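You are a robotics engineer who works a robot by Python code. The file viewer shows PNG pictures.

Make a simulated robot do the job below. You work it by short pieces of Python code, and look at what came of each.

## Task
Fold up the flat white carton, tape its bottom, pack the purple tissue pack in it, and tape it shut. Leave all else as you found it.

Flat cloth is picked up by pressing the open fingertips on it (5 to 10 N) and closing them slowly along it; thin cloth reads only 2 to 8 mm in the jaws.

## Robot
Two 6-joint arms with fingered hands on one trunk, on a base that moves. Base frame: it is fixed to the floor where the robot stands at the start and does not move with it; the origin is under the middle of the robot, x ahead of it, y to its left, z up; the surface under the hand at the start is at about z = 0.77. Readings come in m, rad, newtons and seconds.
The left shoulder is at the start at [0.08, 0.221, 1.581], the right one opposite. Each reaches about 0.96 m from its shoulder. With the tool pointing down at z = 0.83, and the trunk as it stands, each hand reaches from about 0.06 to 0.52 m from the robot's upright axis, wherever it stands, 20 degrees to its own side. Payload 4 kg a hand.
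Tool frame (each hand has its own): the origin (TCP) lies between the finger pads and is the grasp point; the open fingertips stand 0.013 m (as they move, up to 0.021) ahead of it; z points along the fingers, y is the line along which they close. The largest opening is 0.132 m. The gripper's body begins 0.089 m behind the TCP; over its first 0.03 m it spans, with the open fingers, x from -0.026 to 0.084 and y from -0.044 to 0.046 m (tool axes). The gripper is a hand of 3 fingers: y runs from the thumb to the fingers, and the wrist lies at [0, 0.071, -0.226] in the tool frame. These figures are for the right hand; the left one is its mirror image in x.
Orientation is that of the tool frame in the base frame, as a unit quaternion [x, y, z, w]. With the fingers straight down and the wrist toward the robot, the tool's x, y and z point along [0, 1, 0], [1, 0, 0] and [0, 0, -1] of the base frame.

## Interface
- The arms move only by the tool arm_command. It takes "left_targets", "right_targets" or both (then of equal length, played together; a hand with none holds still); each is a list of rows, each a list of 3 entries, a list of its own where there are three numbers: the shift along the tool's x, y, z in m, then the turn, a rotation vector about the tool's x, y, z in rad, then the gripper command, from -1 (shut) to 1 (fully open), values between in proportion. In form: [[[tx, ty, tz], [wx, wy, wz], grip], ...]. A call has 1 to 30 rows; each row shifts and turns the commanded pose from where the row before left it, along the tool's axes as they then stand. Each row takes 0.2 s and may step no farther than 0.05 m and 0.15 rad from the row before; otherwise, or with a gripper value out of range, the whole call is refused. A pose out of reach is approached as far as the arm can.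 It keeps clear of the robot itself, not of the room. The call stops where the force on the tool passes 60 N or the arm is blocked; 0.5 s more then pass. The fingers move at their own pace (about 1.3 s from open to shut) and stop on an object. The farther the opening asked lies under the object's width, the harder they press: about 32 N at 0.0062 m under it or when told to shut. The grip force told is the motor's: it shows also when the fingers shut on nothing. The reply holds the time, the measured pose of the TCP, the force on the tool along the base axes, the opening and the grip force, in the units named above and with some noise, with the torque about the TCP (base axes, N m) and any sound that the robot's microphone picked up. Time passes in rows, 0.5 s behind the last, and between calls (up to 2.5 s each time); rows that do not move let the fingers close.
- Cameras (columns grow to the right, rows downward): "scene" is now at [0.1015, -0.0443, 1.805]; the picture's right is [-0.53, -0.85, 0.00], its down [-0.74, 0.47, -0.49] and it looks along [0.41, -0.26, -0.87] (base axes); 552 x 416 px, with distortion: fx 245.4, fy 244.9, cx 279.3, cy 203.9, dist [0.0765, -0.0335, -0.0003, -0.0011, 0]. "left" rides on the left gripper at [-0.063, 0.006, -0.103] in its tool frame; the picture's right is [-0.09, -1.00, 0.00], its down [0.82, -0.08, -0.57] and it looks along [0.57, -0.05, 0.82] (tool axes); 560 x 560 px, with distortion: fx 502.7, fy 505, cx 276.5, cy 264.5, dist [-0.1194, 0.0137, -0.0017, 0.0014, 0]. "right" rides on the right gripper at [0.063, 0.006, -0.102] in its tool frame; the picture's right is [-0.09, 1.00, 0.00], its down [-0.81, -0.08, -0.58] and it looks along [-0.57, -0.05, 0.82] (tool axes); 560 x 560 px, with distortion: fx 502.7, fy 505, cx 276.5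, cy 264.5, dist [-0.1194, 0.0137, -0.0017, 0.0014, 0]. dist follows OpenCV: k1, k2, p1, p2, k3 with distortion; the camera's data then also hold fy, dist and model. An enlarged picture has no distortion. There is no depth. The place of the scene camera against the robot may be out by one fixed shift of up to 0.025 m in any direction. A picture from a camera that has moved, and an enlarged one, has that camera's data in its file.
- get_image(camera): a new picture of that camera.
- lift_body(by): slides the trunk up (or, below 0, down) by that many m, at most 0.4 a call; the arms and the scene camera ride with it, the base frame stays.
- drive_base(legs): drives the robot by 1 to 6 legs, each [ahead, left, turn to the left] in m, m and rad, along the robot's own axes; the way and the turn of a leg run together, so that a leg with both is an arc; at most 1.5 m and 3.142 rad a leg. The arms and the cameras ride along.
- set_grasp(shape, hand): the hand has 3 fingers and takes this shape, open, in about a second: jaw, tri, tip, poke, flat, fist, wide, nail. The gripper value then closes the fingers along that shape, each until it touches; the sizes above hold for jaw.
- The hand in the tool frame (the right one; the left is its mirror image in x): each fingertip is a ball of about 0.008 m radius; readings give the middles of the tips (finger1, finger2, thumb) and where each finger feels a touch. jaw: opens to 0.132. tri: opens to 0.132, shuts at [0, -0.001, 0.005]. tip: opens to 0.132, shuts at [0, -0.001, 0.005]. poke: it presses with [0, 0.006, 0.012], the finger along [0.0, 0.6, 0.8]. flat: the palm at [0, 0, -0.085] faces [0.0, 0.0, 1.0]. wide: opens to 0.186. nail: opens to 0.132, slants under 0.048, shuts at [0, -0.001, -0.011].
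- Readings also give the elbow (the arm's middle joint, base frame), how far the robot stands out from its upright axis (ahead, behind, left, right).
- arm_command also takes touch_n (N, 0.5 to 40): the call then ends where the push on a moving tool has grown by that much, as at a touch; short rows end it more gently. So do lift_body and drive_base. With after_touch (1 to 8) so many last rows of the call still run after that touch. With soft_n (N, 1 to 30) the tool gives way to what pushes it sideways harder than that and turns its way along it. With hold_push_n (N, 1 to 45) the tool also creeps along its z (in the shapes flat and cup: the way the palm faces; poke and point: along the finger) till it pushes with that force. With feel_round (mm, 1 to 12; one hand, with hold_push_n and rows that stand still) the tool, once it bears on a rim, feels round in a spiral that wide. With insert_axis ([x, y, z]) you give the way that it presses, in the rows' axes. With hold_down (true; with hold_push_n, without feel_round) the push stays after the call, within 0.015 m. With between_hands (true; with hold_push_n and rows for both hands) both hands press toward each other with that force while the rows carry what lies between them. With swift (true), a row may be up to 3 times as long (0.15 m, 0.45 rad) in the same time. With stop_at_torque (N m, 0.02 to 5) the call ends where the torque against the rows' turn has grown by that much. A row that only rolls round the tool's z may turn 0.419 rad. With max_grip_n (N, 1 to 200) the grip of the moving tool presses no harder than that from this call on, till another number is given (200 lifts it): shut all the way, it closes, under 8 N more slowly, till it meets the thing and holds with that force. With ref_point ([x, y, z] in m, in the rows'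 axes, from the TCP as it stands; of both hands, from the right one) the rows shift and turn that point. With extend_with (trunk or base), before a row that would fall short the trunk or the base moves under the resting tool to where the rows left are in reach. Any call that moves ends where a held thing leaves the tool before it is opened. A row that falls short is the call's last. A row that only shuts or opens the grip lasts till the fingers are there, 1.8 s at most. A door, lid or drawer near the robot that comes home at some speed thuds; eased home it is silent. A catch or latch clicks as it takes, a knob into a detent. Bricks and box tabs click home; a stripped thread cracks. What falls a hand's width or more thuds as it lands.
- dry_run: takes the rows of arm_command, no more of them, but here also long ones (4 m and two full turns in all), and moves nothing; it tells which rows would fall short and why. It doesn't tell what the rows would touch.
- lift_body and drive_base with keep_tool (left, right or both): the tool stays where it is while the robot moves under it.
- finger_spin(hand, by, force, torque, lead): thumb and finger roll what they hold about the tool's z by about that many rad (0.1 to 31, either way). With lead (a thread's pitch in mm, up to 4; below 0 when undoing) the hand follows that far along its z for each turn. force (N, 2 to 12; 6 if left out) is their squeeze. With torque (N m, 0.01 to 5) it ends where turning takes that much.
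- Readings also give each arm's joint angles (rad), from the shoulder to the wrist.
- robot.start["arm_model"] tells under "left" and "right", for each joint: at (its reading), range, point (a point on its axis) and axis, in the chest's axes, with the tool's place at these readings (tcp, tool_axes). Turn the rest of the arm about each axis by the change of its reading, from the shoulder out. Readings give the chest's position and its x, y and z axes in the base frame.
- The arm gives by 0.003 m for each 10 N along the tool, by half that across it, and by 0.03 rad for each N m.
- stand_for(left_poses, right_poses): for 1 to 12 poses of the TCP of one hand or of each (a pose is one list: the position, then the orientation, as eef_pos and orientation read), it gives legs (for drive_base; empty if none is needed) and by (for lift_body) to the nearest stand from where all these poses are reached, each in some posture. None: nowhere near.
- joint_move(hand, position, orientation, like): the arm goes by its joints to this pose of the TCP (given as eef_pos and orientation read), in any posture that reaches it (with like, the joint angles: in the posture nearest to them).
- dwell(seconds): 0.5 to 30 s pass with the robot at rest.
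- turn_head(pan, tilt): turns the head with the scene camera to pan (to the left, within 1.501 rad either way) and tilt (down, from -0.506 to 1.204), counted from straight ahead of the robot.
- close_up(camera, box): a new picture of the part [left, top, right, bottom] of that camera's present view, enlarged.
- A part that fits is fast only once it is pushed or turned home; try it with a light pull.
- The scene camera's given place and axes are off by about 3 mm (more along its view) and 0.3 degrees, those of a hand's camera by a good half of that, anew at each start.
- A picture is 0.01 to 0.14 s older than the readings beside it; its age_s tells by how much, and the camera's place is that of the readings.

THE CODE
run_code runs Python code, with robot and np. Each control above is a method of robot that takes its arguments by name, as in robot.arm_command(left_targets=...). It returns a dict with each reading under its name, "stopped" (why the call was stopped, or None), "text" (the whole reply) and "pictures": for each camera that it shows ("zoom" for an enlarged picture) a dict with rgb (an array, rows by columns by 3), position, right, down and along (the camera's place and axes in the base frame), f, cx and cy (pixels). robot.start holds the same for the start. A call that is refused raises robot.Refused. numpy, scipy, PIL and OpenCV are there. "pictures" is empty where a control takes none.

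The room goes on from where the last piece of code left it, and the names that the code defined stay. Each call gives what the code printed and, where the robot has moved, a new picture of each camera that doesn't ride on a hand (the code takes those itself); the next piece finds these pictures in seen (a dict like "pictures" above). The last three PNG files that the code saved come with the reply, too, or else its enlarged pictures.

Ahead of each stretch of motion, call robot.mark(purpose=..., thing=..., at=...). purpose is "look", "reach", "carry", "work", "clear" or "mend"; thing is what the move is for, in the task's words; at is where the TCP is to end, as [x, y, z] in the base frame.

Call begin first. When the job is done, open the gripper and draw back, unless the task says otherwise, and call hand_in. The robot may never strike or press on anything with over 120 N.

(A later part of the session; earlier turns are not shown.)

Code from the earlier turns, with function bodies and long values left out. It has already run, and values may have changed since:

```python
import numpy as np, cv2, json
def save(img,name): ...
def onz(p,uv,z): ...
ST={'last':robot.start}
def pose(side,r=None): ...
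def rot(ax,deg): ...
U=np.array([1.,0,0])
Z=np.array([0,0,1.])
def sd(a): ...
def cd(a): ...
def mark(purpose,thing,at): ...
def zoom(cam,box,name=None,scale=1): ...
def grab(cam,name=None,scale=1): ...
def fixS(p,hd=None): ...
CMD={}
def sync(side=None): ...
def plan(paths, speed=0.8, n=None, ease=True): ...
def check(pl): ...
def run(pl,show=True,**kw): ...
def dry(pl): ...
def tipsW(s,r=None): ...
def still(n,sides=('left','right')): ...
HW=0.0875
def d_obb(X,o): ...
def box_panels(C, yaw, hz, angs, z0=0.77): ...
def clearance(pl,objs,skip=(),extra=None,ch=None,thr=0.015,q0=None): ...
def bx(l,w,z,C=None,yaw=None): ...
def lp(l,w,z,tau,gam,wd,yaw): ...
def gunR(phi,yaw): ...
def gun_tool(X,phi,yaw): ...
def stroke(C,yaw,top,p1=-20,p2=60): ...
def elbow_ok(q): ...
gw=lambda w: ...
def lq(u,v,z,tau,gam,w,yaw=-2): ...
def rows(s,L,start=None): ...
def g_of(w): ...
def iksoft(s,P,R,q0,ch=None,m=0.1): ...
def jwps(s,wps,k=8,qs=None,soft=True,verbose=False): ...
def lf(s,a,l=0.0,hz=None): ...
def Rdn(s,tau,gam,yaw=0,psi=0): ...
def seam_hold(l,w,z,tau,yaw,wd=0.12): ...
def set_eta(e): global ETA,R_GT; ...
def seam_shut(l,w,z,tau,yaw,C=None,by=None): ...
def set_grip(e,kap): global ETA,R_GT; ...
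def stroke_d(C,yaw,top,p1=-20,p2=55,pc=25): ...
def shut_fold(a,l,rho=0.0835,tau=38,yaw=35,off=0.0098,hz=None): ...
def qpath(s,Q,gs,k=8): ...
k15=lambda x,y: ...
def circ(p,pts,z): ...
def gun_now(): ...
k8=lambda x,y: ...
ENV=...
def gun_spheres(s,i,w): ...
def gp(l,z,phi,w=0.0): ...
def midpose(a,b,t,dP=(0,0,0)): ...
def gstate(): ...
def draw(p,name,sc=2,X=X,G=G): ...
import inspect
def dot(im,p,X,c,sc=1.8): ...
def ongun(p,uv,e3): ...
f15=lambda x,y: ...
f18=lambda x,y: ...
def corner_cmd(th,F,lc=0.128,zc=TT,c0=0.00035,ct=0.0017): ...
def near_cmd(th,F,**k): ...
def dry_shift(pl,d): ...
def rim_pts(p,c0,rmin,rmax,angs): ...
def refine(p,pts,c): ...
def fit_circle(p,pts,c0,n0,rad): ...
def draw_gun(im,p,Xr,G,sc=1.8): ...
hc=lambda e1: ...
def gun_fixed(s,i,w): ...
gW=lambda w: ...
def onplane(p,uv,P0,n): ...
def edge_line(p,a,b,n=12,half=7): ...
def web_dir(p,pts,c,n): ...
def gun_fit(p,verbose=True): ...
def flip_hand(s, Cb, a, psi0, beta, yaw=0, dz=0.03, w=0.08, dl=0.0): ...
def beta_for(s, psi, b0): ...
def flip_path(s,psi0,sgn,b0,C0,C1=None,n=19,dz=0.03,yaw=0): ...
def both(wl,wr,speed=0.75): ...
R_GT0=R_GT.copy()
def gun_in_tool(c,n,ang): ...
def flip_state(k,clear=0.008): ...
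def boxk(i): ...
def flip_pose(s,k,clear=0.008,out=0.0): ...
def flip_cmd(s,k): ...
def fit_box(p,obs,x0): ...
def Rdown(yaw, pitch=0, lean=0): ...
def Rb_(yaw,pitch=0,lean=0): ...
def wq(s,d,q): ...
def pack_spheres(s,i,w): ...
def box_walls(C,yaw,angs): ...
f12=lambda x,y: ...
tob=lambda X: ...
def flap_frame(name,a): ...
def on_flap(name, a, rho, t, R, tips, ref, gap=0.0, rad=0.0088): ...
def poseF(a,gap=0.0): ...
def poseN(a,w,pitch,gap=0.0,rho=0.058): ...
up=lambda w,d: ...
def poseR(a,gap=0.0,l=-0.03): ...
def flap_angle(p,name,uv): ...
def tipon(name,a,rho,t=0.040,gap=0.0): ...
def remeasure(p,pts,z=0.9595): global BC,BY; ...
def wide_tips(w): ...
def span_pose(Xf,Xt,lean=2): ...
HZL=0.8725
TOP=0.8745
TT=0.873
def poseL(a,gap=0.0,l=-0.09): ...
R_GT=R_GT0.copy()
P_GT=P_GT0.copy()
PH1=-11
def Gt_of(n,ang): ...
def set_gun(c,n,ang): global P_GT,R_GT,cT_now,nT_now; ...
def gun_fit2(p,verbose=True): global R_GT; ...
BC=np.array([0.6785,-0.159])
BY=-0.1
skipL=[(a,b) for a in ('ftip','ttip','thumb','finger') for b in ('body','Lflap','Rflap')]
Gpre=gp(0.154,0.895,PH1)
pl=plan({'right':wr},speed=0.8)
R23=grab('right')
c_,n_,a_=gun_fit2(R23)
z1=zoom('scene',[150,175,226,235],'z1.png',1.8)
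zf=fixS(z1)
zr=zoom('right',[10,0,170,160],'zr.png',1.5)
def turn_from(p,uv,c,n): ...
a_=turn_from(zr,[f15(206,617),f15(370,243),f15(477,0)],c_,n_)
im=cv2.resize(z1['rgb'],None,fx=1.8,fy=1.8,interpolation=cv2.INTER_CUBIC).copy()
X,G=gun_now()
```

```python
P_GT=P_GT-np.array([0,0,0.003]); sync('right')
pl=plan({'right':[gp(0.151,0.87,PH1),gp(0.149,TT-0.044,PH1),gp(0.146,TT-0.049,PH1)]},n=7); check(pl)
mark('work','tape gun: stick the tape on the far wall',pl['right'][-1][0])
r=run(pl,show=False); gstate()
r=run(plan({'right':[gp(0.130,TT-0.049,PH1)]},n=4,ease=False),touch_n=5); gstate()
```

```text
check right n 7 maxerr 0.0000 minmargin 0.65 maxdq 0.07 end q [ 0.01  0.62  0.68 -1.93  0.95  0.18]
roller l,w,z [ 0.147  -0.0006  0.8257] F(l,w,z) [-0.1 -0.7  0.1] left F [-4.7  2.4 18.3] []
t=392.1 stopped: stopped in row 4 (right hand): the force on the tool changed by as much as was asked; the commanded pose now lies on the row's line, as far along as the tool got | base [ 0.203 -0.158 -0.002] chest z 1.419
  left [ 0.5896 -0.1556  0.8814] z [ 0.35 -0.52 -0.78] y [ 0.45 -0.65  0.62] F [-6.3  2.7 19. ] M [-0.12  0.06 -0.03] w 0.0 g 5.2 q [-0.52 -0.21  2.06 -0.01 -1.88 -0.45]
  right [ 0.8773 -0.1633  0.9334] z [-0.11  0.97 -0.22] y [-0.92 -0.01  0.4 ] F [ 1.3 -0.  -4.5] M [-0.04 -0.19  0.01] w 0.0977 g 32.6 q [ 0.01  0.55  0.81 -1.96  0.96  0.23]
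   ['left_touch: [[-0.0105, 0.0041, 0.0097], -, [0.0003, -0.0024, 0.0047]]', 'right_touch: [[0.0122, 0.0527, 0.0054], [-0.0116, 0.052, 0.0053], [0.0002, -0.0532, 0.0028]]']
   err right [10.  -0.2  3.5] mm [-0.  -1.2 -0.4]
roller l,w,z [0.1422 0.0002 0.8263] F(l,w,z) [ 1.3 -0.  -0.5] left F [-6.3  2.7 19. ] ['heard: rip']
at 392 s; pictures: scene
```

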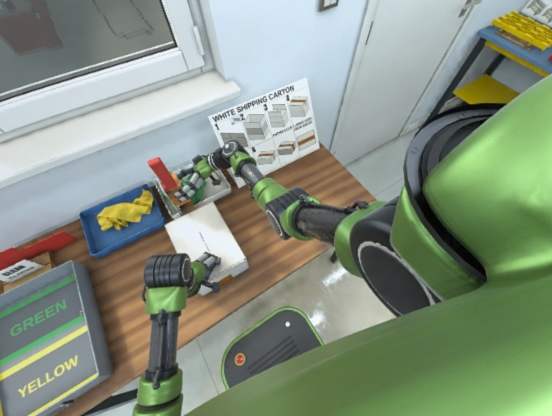

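```python
dl_=0.0035
wr=[gp(0.131+dl_,TT-0.048,PH1),gp(0.131+dl_,TT-0.02,PH1),gp(0.133+dl_,TT+0.004,PH1),gp(0.133+dl_,TT+0.0135,PH1),gp(0.129+dl_,TT+0.011,PH1),gp(0.125+dl_,TT+0.007,PH1),gp(0.10,TT+0.007,PH1)]
pl={'right':[gp(0.136+dl_,TT-0.0485,PH1),wr[0],gp(0.131+dl_,TT-0.040,PH1),gp(0.131+dl_,TT-0.028,PH1),gp(0.1315+dl_,TT-0.016,PH1),gp(0.132+dl_,TT-0.005,PH1),wr[2],gp(0.1335+dl_,TT+0.010,PH1),gp(0.132+dl_,TT+0.013,PH1),wr[4],wr[5],gp(0.118,TT+0.007,PH1),gp(0.108,TT+0.007,PH1),gp(0.10,TT+0.007,PH1)]}
check(pl)
mark('work','tape gun: roll the tape up the far wall and onto the top seam',pl['right'][-1][0])
r=run(pl,touch_n=16); gstate()
z1=zoom('scene',[150,180,226,240],'z1.png',1.8); zf=fixS(z1)
```

```text
check right n 14 maxerr 0.0002 minmargin 0.71 maxdq 0.06 end q [ 0.01  0.39  1.22 -2.11  1.09  0.51]
t=396.6 stopped: stopped in row 13 (right hand): the force on the tool changed by as much as was asked; the commanded pose now lies on the row's line, as far along as the tool got | base [ 0.203 -0.158 -0.002] chest z 1.419
  left [ 0.5894 -0.1555  0.8814] z [ 0.35 -0.51 -0.78] y [ 0.44 -0.64  0.62] F [-4.2  2.4 18.9] M [-0.13  0.04 -0.07] w 0.0 g 4.7 q [-0.52 -0.21  2.06 -0.01 -1.88 -0.45]
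  right [ 0.8661 -0.1642  0.9908] z [-0.11  0.97 -0.21] y [-0.91 -0.01  0.4 ] F [ 1.7 -0.8 -4.6] M [ 0.04 -0.2  -0.02] w 0.0968 g 31.6 q [ 0.01  0.47  1.12 -2.09  1.06  0.48]
   ['left_touch: [[-0.0096, 0.0037, 0.0097], -, [0.0003, -0.0004, 0.0049]]', 'right_touch: [[0.0123, 0.0509, 0.0053], [-0.0106, 0.0512, 0.0049], [-0.0003, -0.0532, 0.0031]]']
   err right [28.8 -1.1  4.9] mm [ 0.3 -0.8 -0.3]
roller l,w,z [ 0.1302 -0.0003  0.8841] F(l,w,z) [ 1.7 -0.8 -0.6] left F [-4.2  2.4 18.9] ['heard: snap, rip, snap, rip, rip, rip']
at 397 s; pictures: scene, z1.png
```

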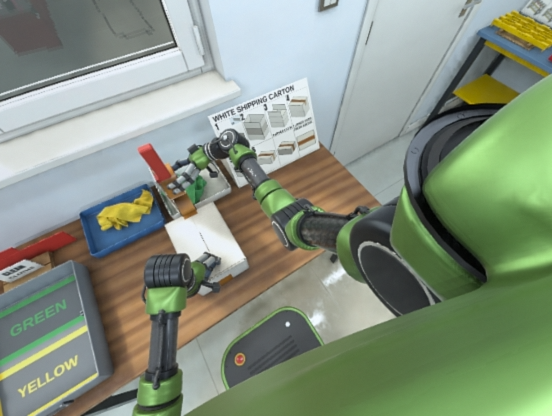

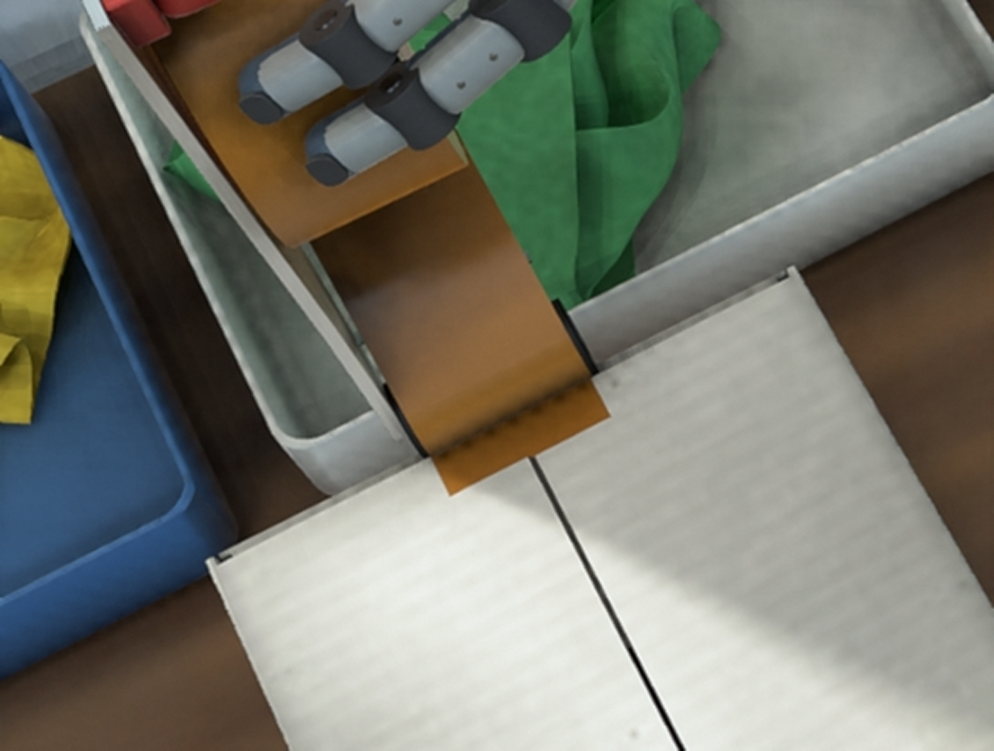

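```python
R23=grab('right'); c_,n_,_=gun_fit2(R23)
zr=zoom('right',[10,0,170,160],'zr.png',1.5)
im=cv2.resize(z1['rgb'],None,fx=1.8,fy=1.8,interpolation=cv2.INTER_CUBIC).copy(); X,G=gun_now()
for a in range(0,360,30):
    for w in (-0.026,0.026): dot(im,zf,X+G@np.array([0.012*cd(a),0.012*sd(a),w]),(0,255,0))
for l in (0.128,0.11):
    for w in (-HW,0,HW): dot(im,zf,bx(l,w,TT),(0,0,255))
save(im,'z1.png'); print(ST['last']['text'][-420:])
```

```text
roll face (tool) [ 0.0038 -0.0026 -0.0166] n [ 0.253  0.027 -0.967] turn -1.7 deg res 0.0002
, -0.2091, -0.286]
stands out: [0.747, 0.29, 0.319, 0.293]
chest position: [0.1512, -0.2071, 1.419]
chest axes: [[0.9588, -0.284, -0.001], [0.284, 0.9588, -0.0002], [0.001, -0.0001, 1.0]]
head pan, tilt: [-0.562, 1.056]
heard: snap, rip, snap, rip, rip, rip
stopped in row 13 (right hand): the force on the tool changed by as much as was asked; the commanded pose now lies on the row's line, as far along as the tool got
at 397 s; pictures: zr.png, z1.png
```

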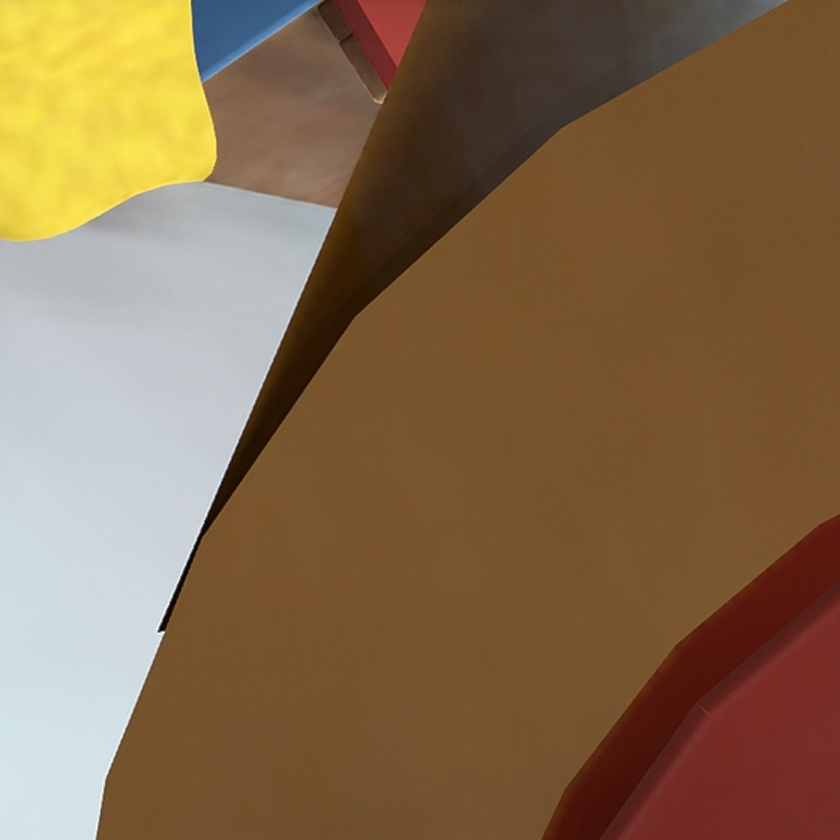

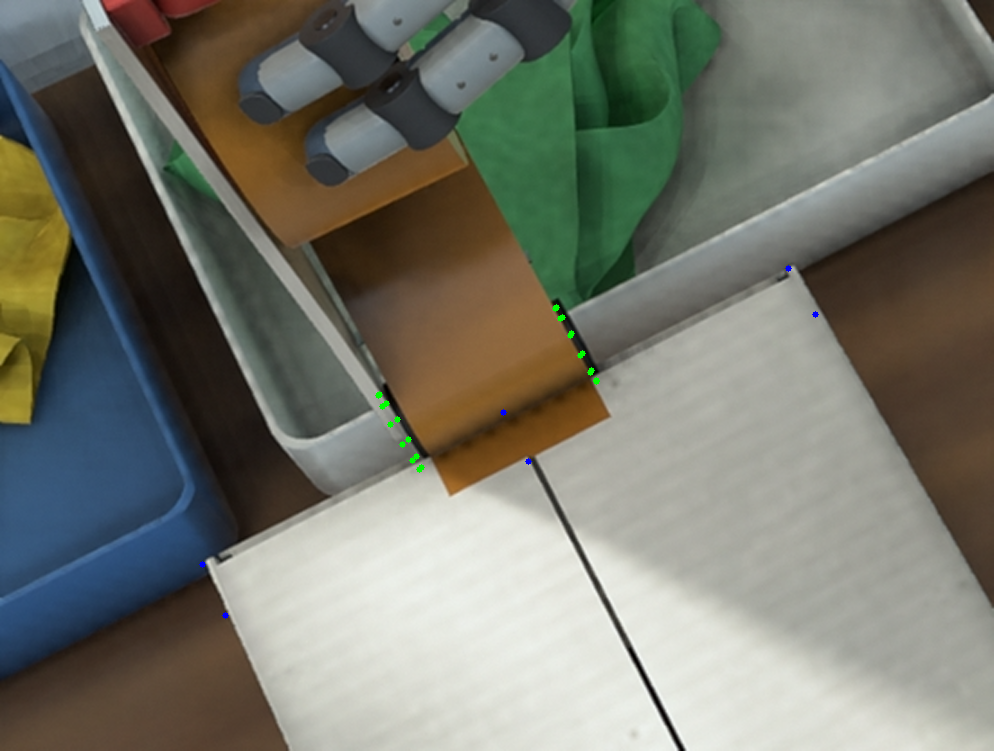

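```python
a_=turn_from(zr,[f15(158,631),f15(336,209),f15(426,0)],c_,n_); print(a_); set_gun(c_,n_,a_); P_GT=P_GT-np.array([0,0,0.003]); gstate(); sync('right')
X,G=gun_now(); z0=X[2]; ph0=np.degrees(np.arctan2(G[0,0],-G[2,0])); print(ph0)
pl={'right':[gp(0.129,z0+0.003,ph0),gp(0.123,z0+0.003,ph0),gp(0.117,z0+0.002,ph0)]}
r=run(pl,show=False); gstate()
```

```text
-3.177887014764174
roller l,w,z [0.1342 0.0012 0.8818] F(l,w,z) [ 1.7 -0.8 -0.6] left F [-4.2  2.4 18.9] ['heard: snap, rip, snap, rip, rip, rip']
-9.573853627002386
roller l,w,z [0.116  0.0002 0.8867] F(l,w,z) [ 1.1 -0.2  7.1] left F [-4.8  1.7 18. ] []
at 398 s; pictures: scene
```

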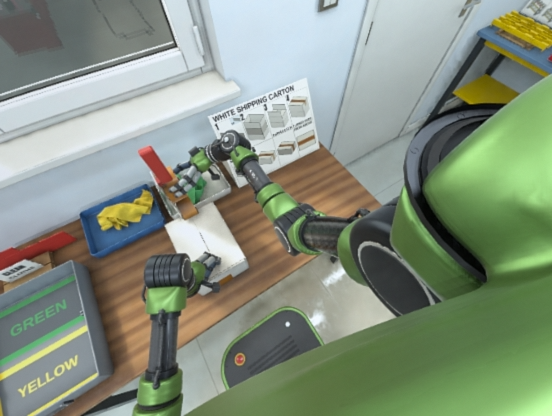

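```python
ZR=z0+0.002
pl=plan({'right':[gp(-0.018,ZR+0.0005,0)]},n=13); check(pl); clearance(pl,[],extra=gun_spheres)
mark('work','tape gun: roll the tape along the top seam',pl['right'][-1][0])
r=run(pl); gstate()
z1=zoom('scene',[150,185,266,295],'z1.png',1.8); zf=fixS(z1)
```

```text
check right n 13 maxerr 0.0002 minmargin 0.75 maxdq 0.07 end q [ 0.02 -0.04  1.8  -2.09  1.09  0.47]
   clr arms (0.0374, 12, 'finger', 'roller')
t=400.9 stopped: None | base [ 0.203 -0.158 -0.002] chest z 1.419
  left [ 0.5895 -0.1556  0.8814] z [ 0.35 -0.51 -0.78] y [ 0.44 -0.64  0.62] F [-2.7  2.  18.3] M [-0.09  0.02 -0.05] w 0.0 g 5.0 q [-0.52 -0.21  2.06 -0.01 -1.87 -0.45]
  right [ 0.696  -0.1646  1.0019] z [-0.09  0.97 -0.24] y [-0.96 -0.02  0.26] F [ 1.  -0.1  0.7] M [ 0.03  0.1  -0.01] w 0.0967 g 32.4 q [ 0.01 -0.04  1.82 -2.11  1.1   0.5 ]
   ['left_touch: [[-0.0101, 0.0034, 0.0096], -, [-0.0001, -0.001, 0.0046]]', 'right_touch: [[0.0122, 0.0527, 0.0055], [-0.0115, 0.0523, 0.0051], [-0.0002, -0.0536, 0.0022]]']
   err right [ 0.9 -1.1  1.2] mm [-0.4  0.9 -0.1]
roller l,w,z [-0.019  -0.0017  0.886 ] F(l,w,z) [ 1.  -0.1  4.7] left F [-2.7  2.  18.3] ['heard: rip, rip, rip']
at 401 s; pictures: scene, z1.png
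```

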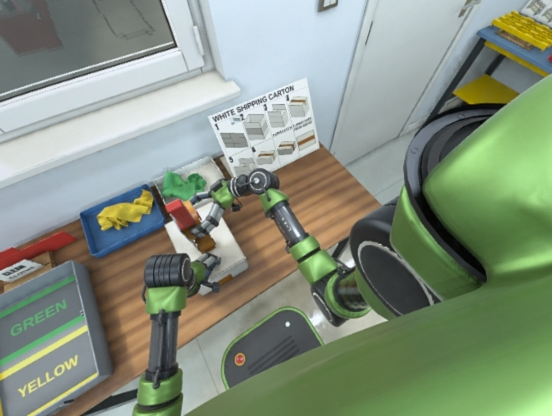

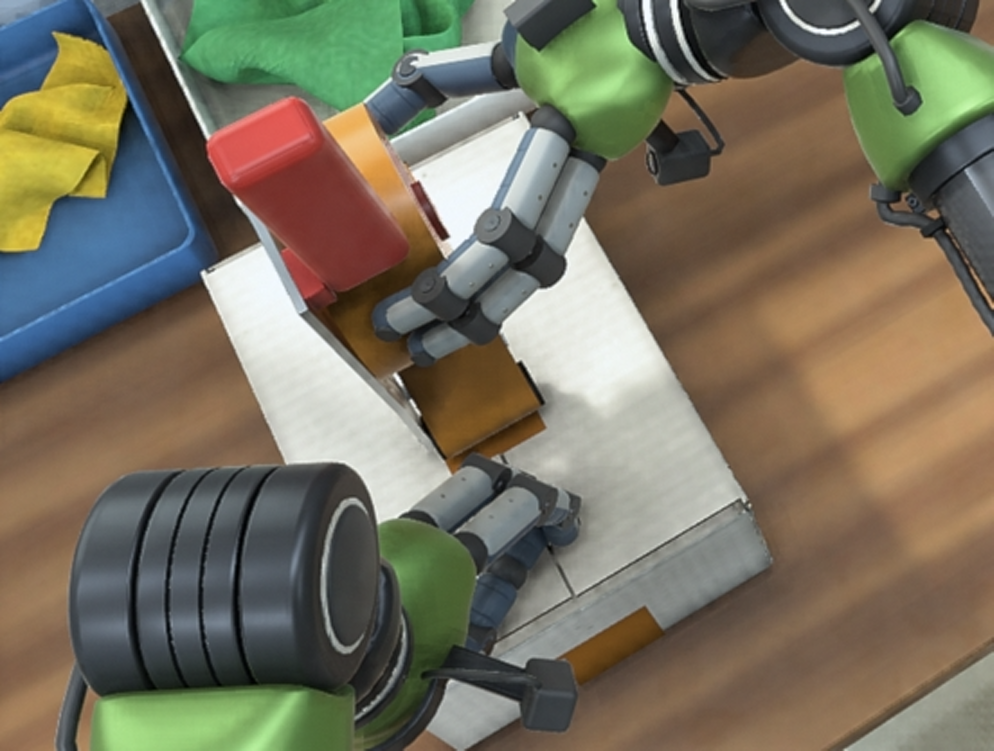

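```python
sync('left'); CMD['left']=(CMD['left'][0]-np.array([0,0,0.005]),CMD['left'][1])
wl=[seam_shut(-0.089,0.008,TOP+0.020,38,35),seam_shut(-0.072,0.052,TOP+0.020,38,30),seam_shut(-0.04,0.059,TOP+0.009,38,25)]
plL=plan({'left':wl},speed=0.5); n=len(plL['left']); ZR2=ZR-0.0015
pl={'left':[(CMD['left'][0],CMD['left'][1],-1)]+plL['left'],'right':[gp(-0.019,ZR2,0)]*(n+1)}
check(pl); clearance(pl,[],extra=gun_spheres); dry(pl)
mark('reach','white carton: hold it by the left flap, clear of the tape gun',wl[-1][0])
r=run(pl); gstate(); print(tob(tipsW('left')).round(4))
mark('work','white carton: hold it down for taping',wl[-1][0])
r=run(still(5,('left',)),hold_push_n=17,hold_down=True,insert_axis=[float(x) for x in CMD['left'][1].T@(-Z)],show=False); gstate()
z1=zoom('scene',[150,185,266,295],'z1.png',1.8); zf=fixS(z1)
```

```text
check left n 8 maxerr 0.0001 minmargin 0.08 maxdq 0.12 end q [-0.26 -0.1   1.97 -0.03 -1.89 -0.88]
 check right n 8 maxerr 0.0002 minmargin 0.77 maxdq 0.00 end q [ 0.02 -0.03  1.79 -2.09  1.08  0.47]
   clr arms (0.0268, 7, 'finger', 'roller')
every row is in reach
left fingertips at the last pose, as now bent (base frame): [[0.575, -0.284, 0.884], [0.599, -0.281, 0.885], [0.586, -0.275, 0.885]]
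right fingertips at the last pose, as now bent (base frame): [[0.566, -0.335, 1.002], [0.573, -0.331, 1.024], [0.678, -0.363, 0.984]]
t=403.0 stopped: None | base [ 0.203 -0.158 -0.002] chest z 1.419
  left [ 0.6388 -0.0986  0.8854] z [ 0.26 -0.55 -0.79] y [ 0.33 -0.72  0.61] F [-2.6 -0.6  5.2] M [-0.02  0.06  0.  ] w 0.0 g 5.8 q [-0.26 -0.11  1.98 -0.03 -1.9  -0.88]
  right [ 0.6953 -0.165   1.0006] z [-0.09  0.97 -0.24] y [-0.96 -0.02  0.27] F [1.4 0.4 6.4] M [ 0.09  0.28 -0.02] w 0.0967 g 31.9 q [ 0.01 -0.04  1.81 -2.11  1.1   0.51]
   ['left_touch: [-, -, [-0.0001, -0.0003, 0.0046]]', 'right_touch: [[0.0114, 0.0516, 0.0052], [-0.0112, 0.0526, 0.0048], [0.0001, -0.0526, 0.0047]]']
   err left [0.8 0.3 0.3] mm [ 0.5  0.2 -0. ]
   err right [ 1.2 -1.5  1.9] mm [-0.1  1.3 -0.3]
roller l,w,z [-0.0203 -0.0016  0.885 ] F(l,w,z) [ 1.4  0.4 10.4] left F [-2.6 -0.6  5.2] []
[[-0.0481  0.0484  0.8849]
 [-0.0258  0.0583  0.8853]
 [-0.0396  0.0595  0.8853]]
roller l,w,z [-0.0204 -0.0017  0.885 ] F(l,w,z) [ 0.8 -0.  10.2] left F [-2.6  1.4 10.9] []
at 404 s; pictures: scene, z1.png
```

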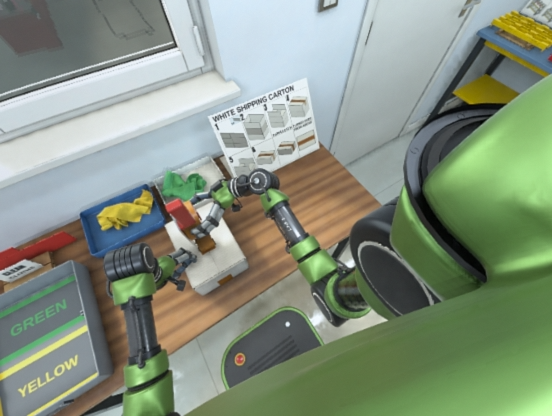

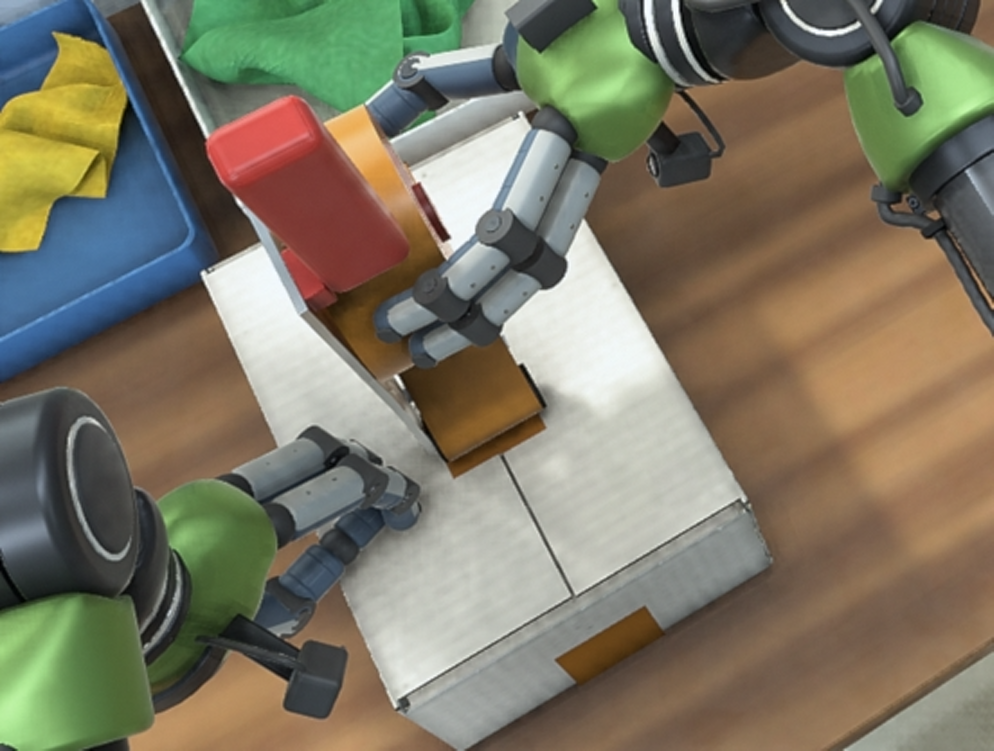

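```python
print('near edge',tob(onz(zf,[f18(402,714),f18(575,603),f18(750,507)],0.872)).round(4).tolist())
print('roller near silhouette',tob(onz(zf,[f18(447,463),f18(546,405)],0.886+0.005)).round(4).tolist())
wr=[gp(-0.07,ZR,18),gp(-0.124,ZR-0.0005,36),gp(-0.139,ZR-0.001,41),gp(-0.147,ZR-0.007,43),gp(-0.147,TT-0.005,44)]
pl=plan({'right':wr},speed=0.4); check(pl); clearance(pl,ENV,extra=gun_spheres); dry(pl)
print([np.round(tob(p-r_@R_GT.T@P_GT)[[0,2]],4).tolist() for p,r_,g in pl['right']])
```

```text
near edge [[-0.1238, 0.0851, 0.872], [-0.1206, -0.0003, 0.872], [-0.1239, -0.0888, 0.872]]
roller near silhouette [[-0.0371, 0.0204, 0.891], [-0.0359, -0.0303, 0.891]]
 check right n 16 maxerr 0.0001 minmargin 0.45 maxdq 0.12 end q [ 0.05 -0.7   2.03 -1.24  0.99 -0.94]
   clr arms (0.0145, 5, 'finger', 'teeth')
every row is in reach
right fingertips at the last pose, as now bent (base frame): [[0.37, -0.278, 0.94], [0.361, -0.269, 0.96], [0.463, -0.3, 1.006]]
[[-0.0221, 0.8825], [-0.0289, 0.8828], [-0.0378, 0.8831], [-0.0468, 0.8833], [-0.0558, 0.8835], [-0.0649, 0.8837], [-0.074, 0.8839], [-0.0834, 0.8838], [-0.0929, 0.8836], [-0.1026, 0.8833], [-0.1122, 0.8832], [-0.1219, 0.8832], [-0.1314, 0.8835], [-0.1415, 0.8819], [-0.1473, 0.8743], [-0.147, 0.868]]
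at 404 s; pictures: scene
```

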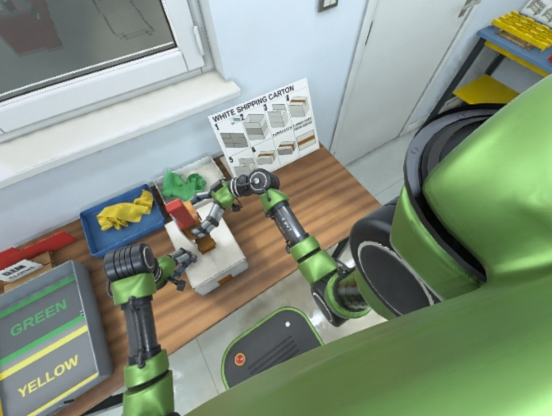

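```python
wr=[gp(-0.07,ZR,18),gp(-0.120,ZR-0.0005,36),gp(-0.135,ZR-0.001,41),gp(-0.143,ZR-0.007,43),gp(-0.143,TT-0.003,44)]
pl=plan({'right':wr},speed=0.4)
mark('work','tape gun: roll the tape along the top seam and over the near edge',pl['right'][-1][0])
r=run(pl); gstate()
z1=zoom('scene',[150,185,276,320],'z1.png',1.8); zf=fixS(z1)
```

```text
t=408.6 stopped: None | base [ 0.203 -0.158 -0.002] chest z 1.420
  left [ 0.6401 -0.0976  0.8831] z [ 0.26 -0.56 -0.79] y [ 0.33 -0.71  0.61] F [-1.2  1.7 18.2] M [-0.12  0.03 -0.01] w 0.0 g 5.0 q [-0.26 -0.11  1.97 -0.03 -1.88 -0.88]
  right [ 0.4811 -0.1632  0.9809] z [ 0.1   0.97 -0.24] y [-0.87 -0.03 -0.49] F [-0.5  0.5 -4.8] M [-0.02 -0.08  0.02] w 0.0976 g 32.3 q [ 0.04 -0.7   2.06 -1.26  0.97 -0.91]
   ['left_touch: [[-0.0099, 0.0039, 0.0113], -, [-0.0002, -0.0015, 0.005]]', 'right_touch: [[0.012, 0.0513, 0.0048], [-0.0115, 0.0524, 0.0045], [0.0005, -0.0529, 0.0038]]']
   err right [ 1.6 -0.1  3.1] mm [-0.2  0.5  0.1]
roller l,w,z [-0.1423 -0.0003  0.8727] F(l,w,z) [-0.5  0.5 -0.8] left F [-1.2  1.7 18.2] ['heard: rip, rip']
at 409 s; pictures: scene, z1.png
```

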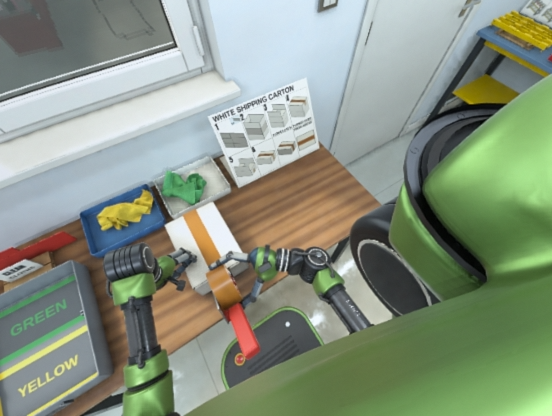

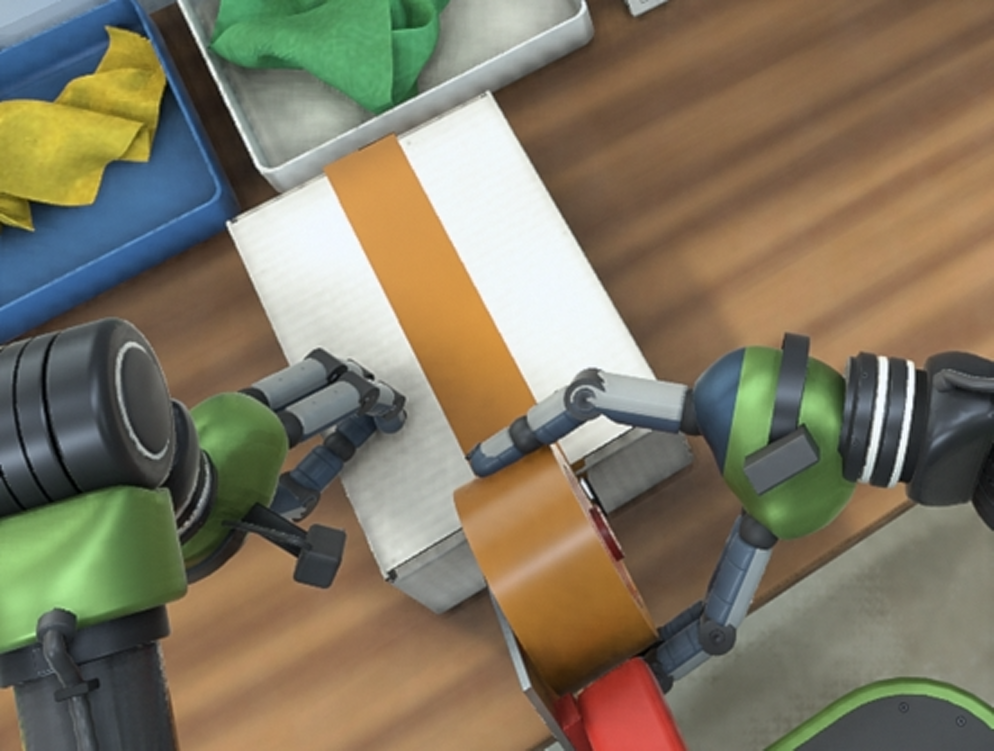

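```python
wr=[gp(-0.132,TT-0.007,45),gp(-0.127,TT-0.016,46),gp(-0.1265,TT-0.053,46)]
pl=plan({'right':wr},n=10); check(pl); clearance(pl,ENV,extra=gun_spheres,thr=0.02); dry(pl)
mark('work','tape gun: roll the tape down the near wall',pl['right'][-1][0])
r=run(pl,touch_n=14); gstate()
```

```text
check right n 10 maxerr 0.0002 minmargin 0.47 maxdq 0.03 end q [ 0.05 -0.6   1.83 -1.16  1.04 -1.09]
   clr arms (0.0435, 3, 'cam', 'roll')
every row is in reach
right fingertips at the last pose, as now bent (base frame): [[0.388, -0.282, 0.888], [0.378, -0.274, 0.908], [0.478, -0.304, 0.958]]
t=411.7 stopped: None | base [ 0.203 -0.158 -0.002] chest z 1.419
  left [ 0.6395 -0.0984  0.8813] z [ 0.26 -0.56 -0.79] y [ 0.33 -0.72  0.61] F [ 1.8  0.7 16.2] M [-0.14  0.02  0.04] w 0.0 g 5.4 q [-0.26 -0.11  1.97 -0.03 -1.88 -0.88]
  right [ 0.4892 -0.1614  0.9289] z [ 0.1   0.97 -0.23] y [-0.87 -0.03 -0.5 ] F [-8.   1.2 -2.5] M [-0.    0.76 -0.06] w 0.0987 g 32.2 q [ 0.04 -0.62  1.86 -1.18  1.02 -1.05]
   ['left_touch: [[-0.0108, 0.0043, 0.0112], -, [0.0002, -0.0017, 0.0055]]', 'right_touch: [[0.0124, 0.0547, 0.0052], [-0.011, 0.0546, 0.0055], [-0.0002, -0.0505, 0.004]]']
   err right [-3.1  1.8  3.2] mm [0.  2.  0.2]
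roller l,w,z [-0.1333  0.002   0.8212] F(l,w,z) [-8.   1.2  1.5] left F [ 1.8  0.7 16.2] ['heard: rip, rip, snap, rip']
at 412 s; pictures: scene
```

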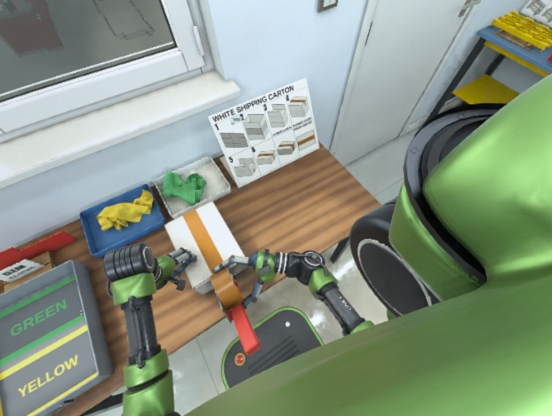

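```python
z1=zoom('scene',[185,245,255,310],'z1.png',1.8); zf=fixS(z1)
pl=plan({'right':[gp(-0.1275,TT-0.054,26)]},n=6); check(pl); clearance(pl,ENV,extra=gun_spheres,thr=0.02)
mark('work','tape gun: tilt it to cut the tape',pl['right'][-1][0])
r=run(pl,touch_n=10); gstate()
z2=zoom('scene',[185,245,255,310],'z2.png',1.8); zf2=fixS(z2)
```

```text
check right n 6 maxerr 0.0001 minmargin 0.56 maxdq 0.15 end q [ 0.03 -0.52  1.92 -1.52  0.9  -0.48]
   clr arms (0.0408, 5, 'cam', 'roll')
t=414.1 stopped: None | base [ 0.203 -0.158 -0.002] chest z 1.419
  left [ 0.6414 -0.0978  0.8833] z [ 0.26 -0.56 -0.79] y [ 0.33 -0.72  0.61] F [ 3.9  1.4 15.6] M [-0.14  0.   -0.01] w 0.0 g 5.2 q [-0.26 -0.11  1.97 -0.03 -1.88 -0.88]
  right [ 0.5292 -0.1645  0.9399] z [ 0.01  0.97 -0.25] y [-0.98 -0.03 -0.17] F [-10.4  -0.8  -2.7] M [-0.03  0.66  0.04] w 0.0983 g 32.3 q [ 0.03 -0.52  1.94 -1.55  0.9  -0.44]
   ['left_touch: [[-0.0112, 0.0055, 0.0116], -, [-0.0004, -0.0011, 0.005]]', 'right_touch: [[0.012, 0.0551, 0.0047], [-0.0108, 0.054, 0.0052], [-0.0001, -0.0512, 0.0039]]']
   err right [-1.8 -1.2  1.1] mm [0.3 1.8 0.4]
roller l,w,z [-0.1332 -0.0005  0.8196] F(l,w,z) [-10.4  -0.8   1.3] left F [ 3.8  1.4 15.6] ['heard: snap']
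at 414 s; pictures: scene, z1.png, z2.png
```

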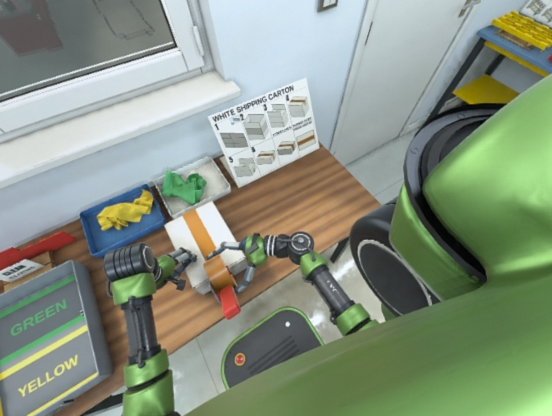

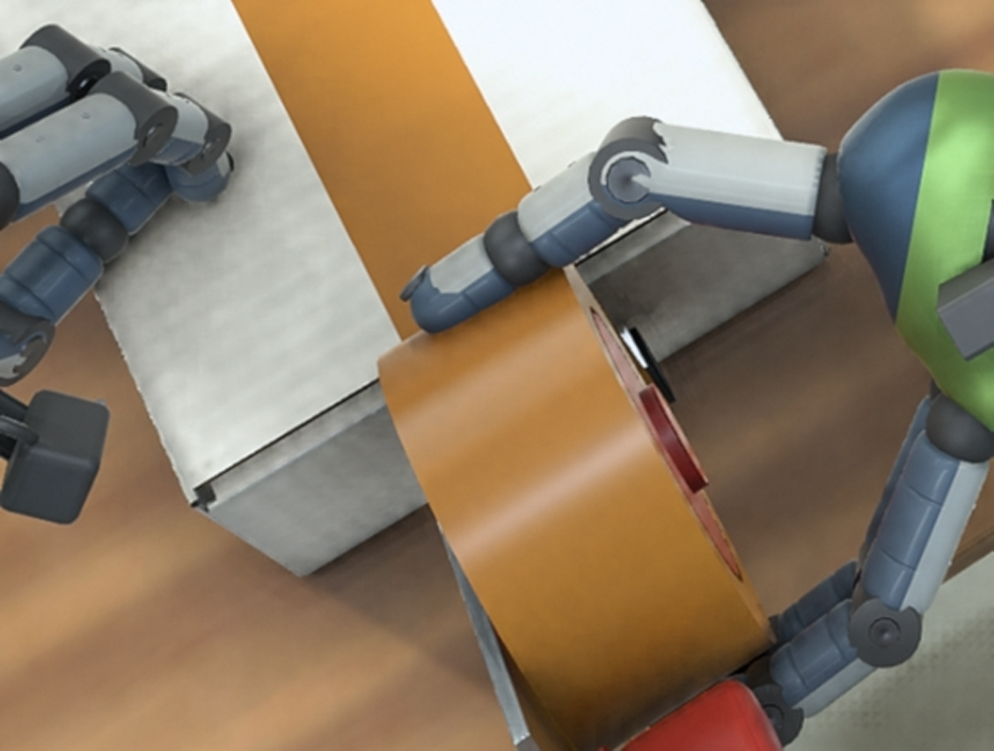

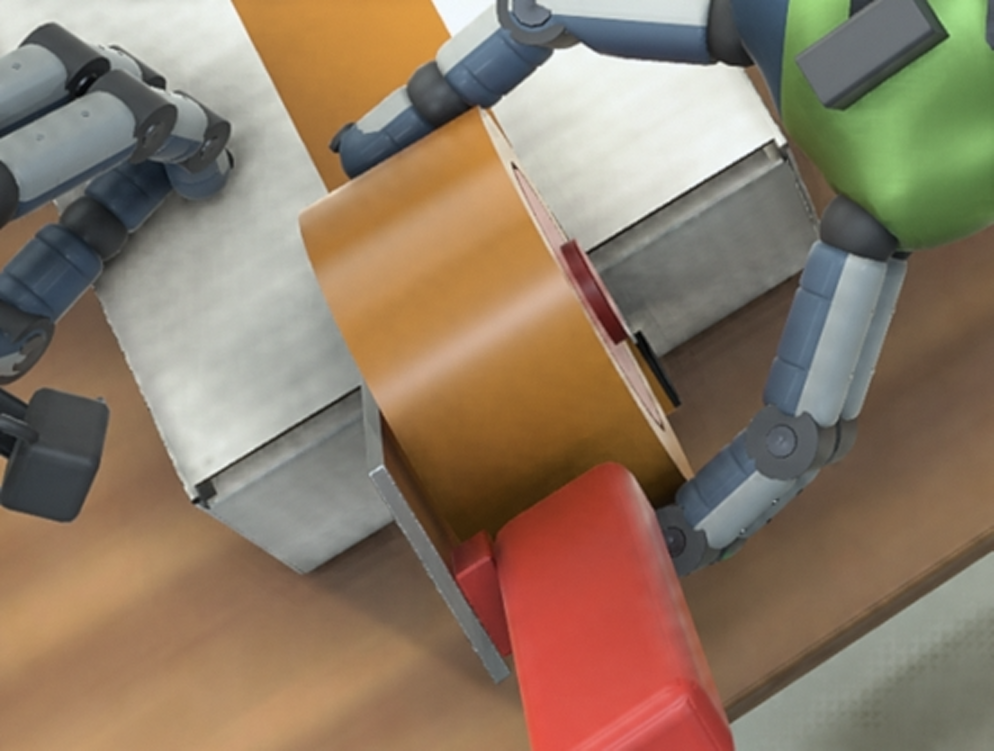

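```python
sync('right'); BOXc=box_panels(BC+np.array([0.004,0]),BY,HZL,[90,90,None,None])
w1=gp(-0.156,0.826,23,-0.004); w2=gp(-0.157,0.895,12,-0.025); w3=(np.array([0.585,-0.30,1.025]),rot(U,-12)@gp(0,0,20)[1],-1)
pl=plan({'right':[w1,w2,w3]},speed=0.6); check(pl); clearance(pl,ENV+BOXc,extra=gun_spheres,skip=skipL); dry(pl)
```

```text
check right n 10 maxerr 0.0002 minmargin 0.35 maxdq 0.21 end q [ 0.49 -0.28  2.16 -1.92  1.45 -0.01]
   clr ('right', 'roller', 'body') (0.0101, 0)
   clr ('right', 'teeth', 'body') (0.0053, 0)
   clr arms (0.0434, 0, 'cam', 'roll')
   clr ('right', 'roller', 'Rflap') (0.0145, 6)
right hand would fall short: row 7, 8, 9, 10 (row 7: the arm would meet the robot's body; short by 0.017 m and 0.035 rad; another posture of the arm reaches the last pose; with extend_with the robot looks for a place from which the rows are in reach)
right fingertips at the last pose, as now bent (base frame): [[0.421, -0.438, 1.009], [0.423, -0.427, 1.03], [0.533, -0.461, 1.033]]
at 414 s; pictures: scene
```

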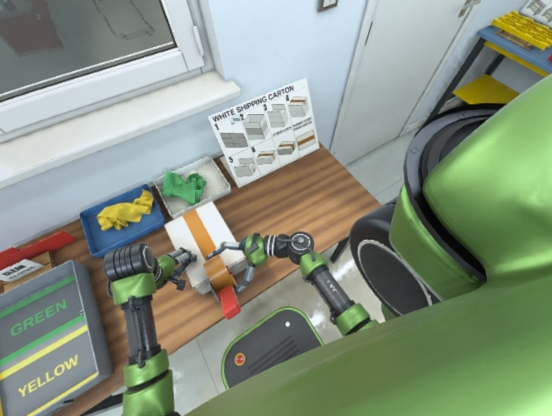

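```python
w2=gp(-0.153,0.893,10,-0.008); w3=gp(-0.07,0.925,8,-0.085)
pl=plan({'right':[w1,w2,w3]},speed=0.6); check(pl); clearance(pl,ENV+BOXc,extra=gun_spheres,skip=skipL)
d=robot.dry_run(right_targets=rows('right',pl['right']))['text']; print(d[:200])
if d.startswith('every'):
    mark('clear','tape gun: draw it off the taped carton',w3[0])
    r=run(pl); gstate()
    z2=zoom('scene',[185,245,255,310],'z2.png',1.8); zf2=fixS(z2)
    L24=grab('left','l.png',1.2)
```

```text
check right n 10 maxerr 0.0000 minmargin 0.38 maxdq 0.23 end q [ 0.3  -0.19  2.05 -1.94  1.32  0.32]
   clr ('right', 'roller', 'body') (0.01, 0)
   clr ('right', 'teeth', 'body') (0.0052, 0)
   clr arms (0.0437, 0, 'cam', 'roll')
every row is in reach
right fingertips at the last pose, as now bent (base frame): [[0.474, -0.395, 1.042], [0.478, -0.39, 1.065], [0.587, -0.424, 1.043]]
t=416.6 stopped: None | base [ 0.203 -0.158 -0.002] chest z 1.420
  left [ 0.6416 -0.0979  0.8833] z [ 0.26 -0.56 -0.79] y [ 0.33 -0.72  0.61] F [-1.3  0.6 16.9] M [-0.14  0.    0.01] w 0.0 g 5.1 q [-0.26 -0.11  1.97 -0.03 -1.88 -0.88]
  right [ 0.6271 -0.2487  1.0472] z [-0.04  0.97 -0.26] y [-1.   -0.02  0.09] F [ 0.3 -0.9 -5. ] M [-0.02 -0.02  0.01] w 0.0983 g 31.8 q [ 0.3  -0.21  2.08 -1.94  1.3   0.3 ]
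   ['left_touch: [[-0.0097, 0.0035, 0.0111], -, [0.0002, -0.0011, 0.0053]]', 'right_touch: [[0.0125, 0.054, 0.0059], [-0.0112, 0.0526, 0.0055], [0.0003, -0.0522, 0.0035]]']
   err right [ 0.7 -0.3  2.1] mm [-0.4 -1.3 -0.5]
roller l,w,z [-0.0664 -0.086   0.9267] F(l,w,z) [ 0.3 -0.9 -1. ] left F [-1.3  0.6 16.9] []
at 417 s; pictures: scene, z2.png, l.png
```

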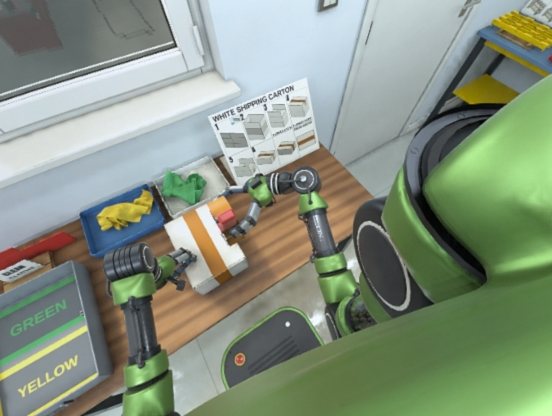

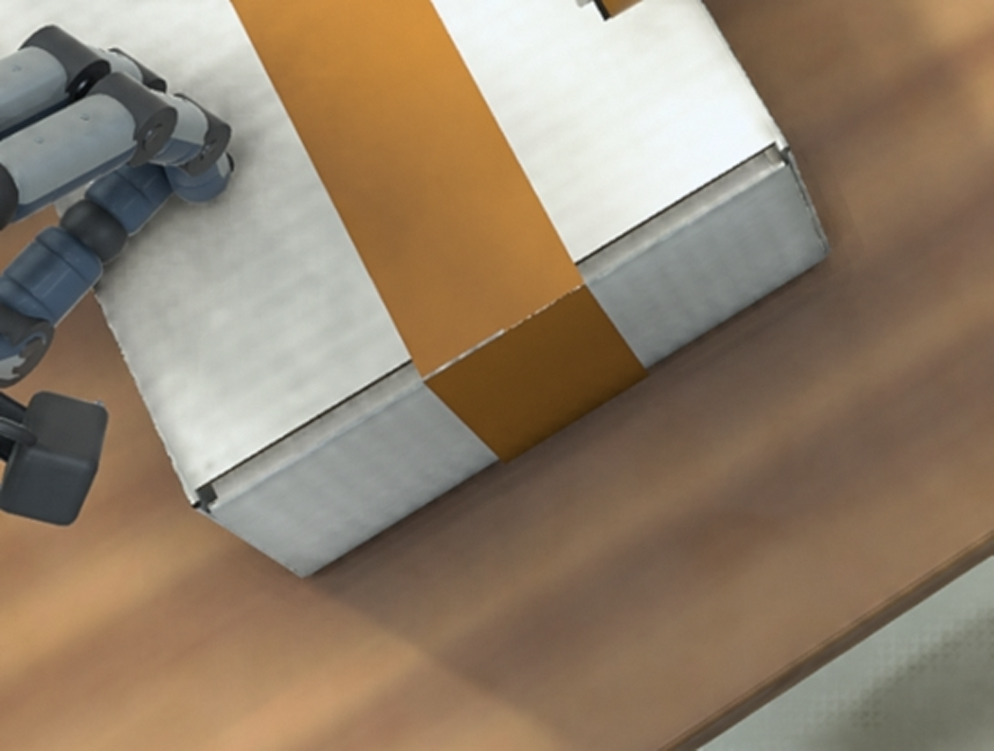

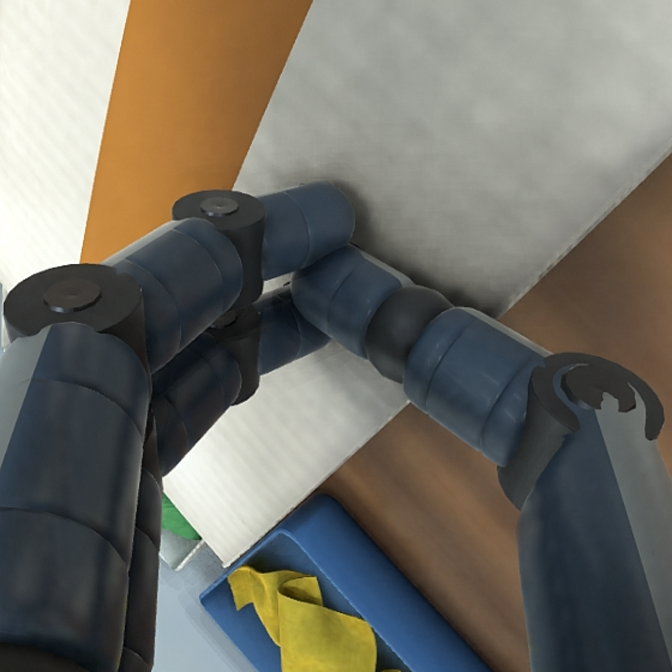

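```python
z1=zoom('scene',[176,196,216,226],'z1.png',1.8); zf=fixS(z1)
R23=grab('right'); c_,n_,_=gun_fit2(R23); zr=zoom('right',[10,0,170,160],'zr.png',1.5)
```

```text
roll face (tool) [ 0.0036  0.001  -0.0178] n [ 0.248  0.026 -0.968] turn -3.3 deg res 0.0002
at 417 s; pictures: z1.png, zr.png
```

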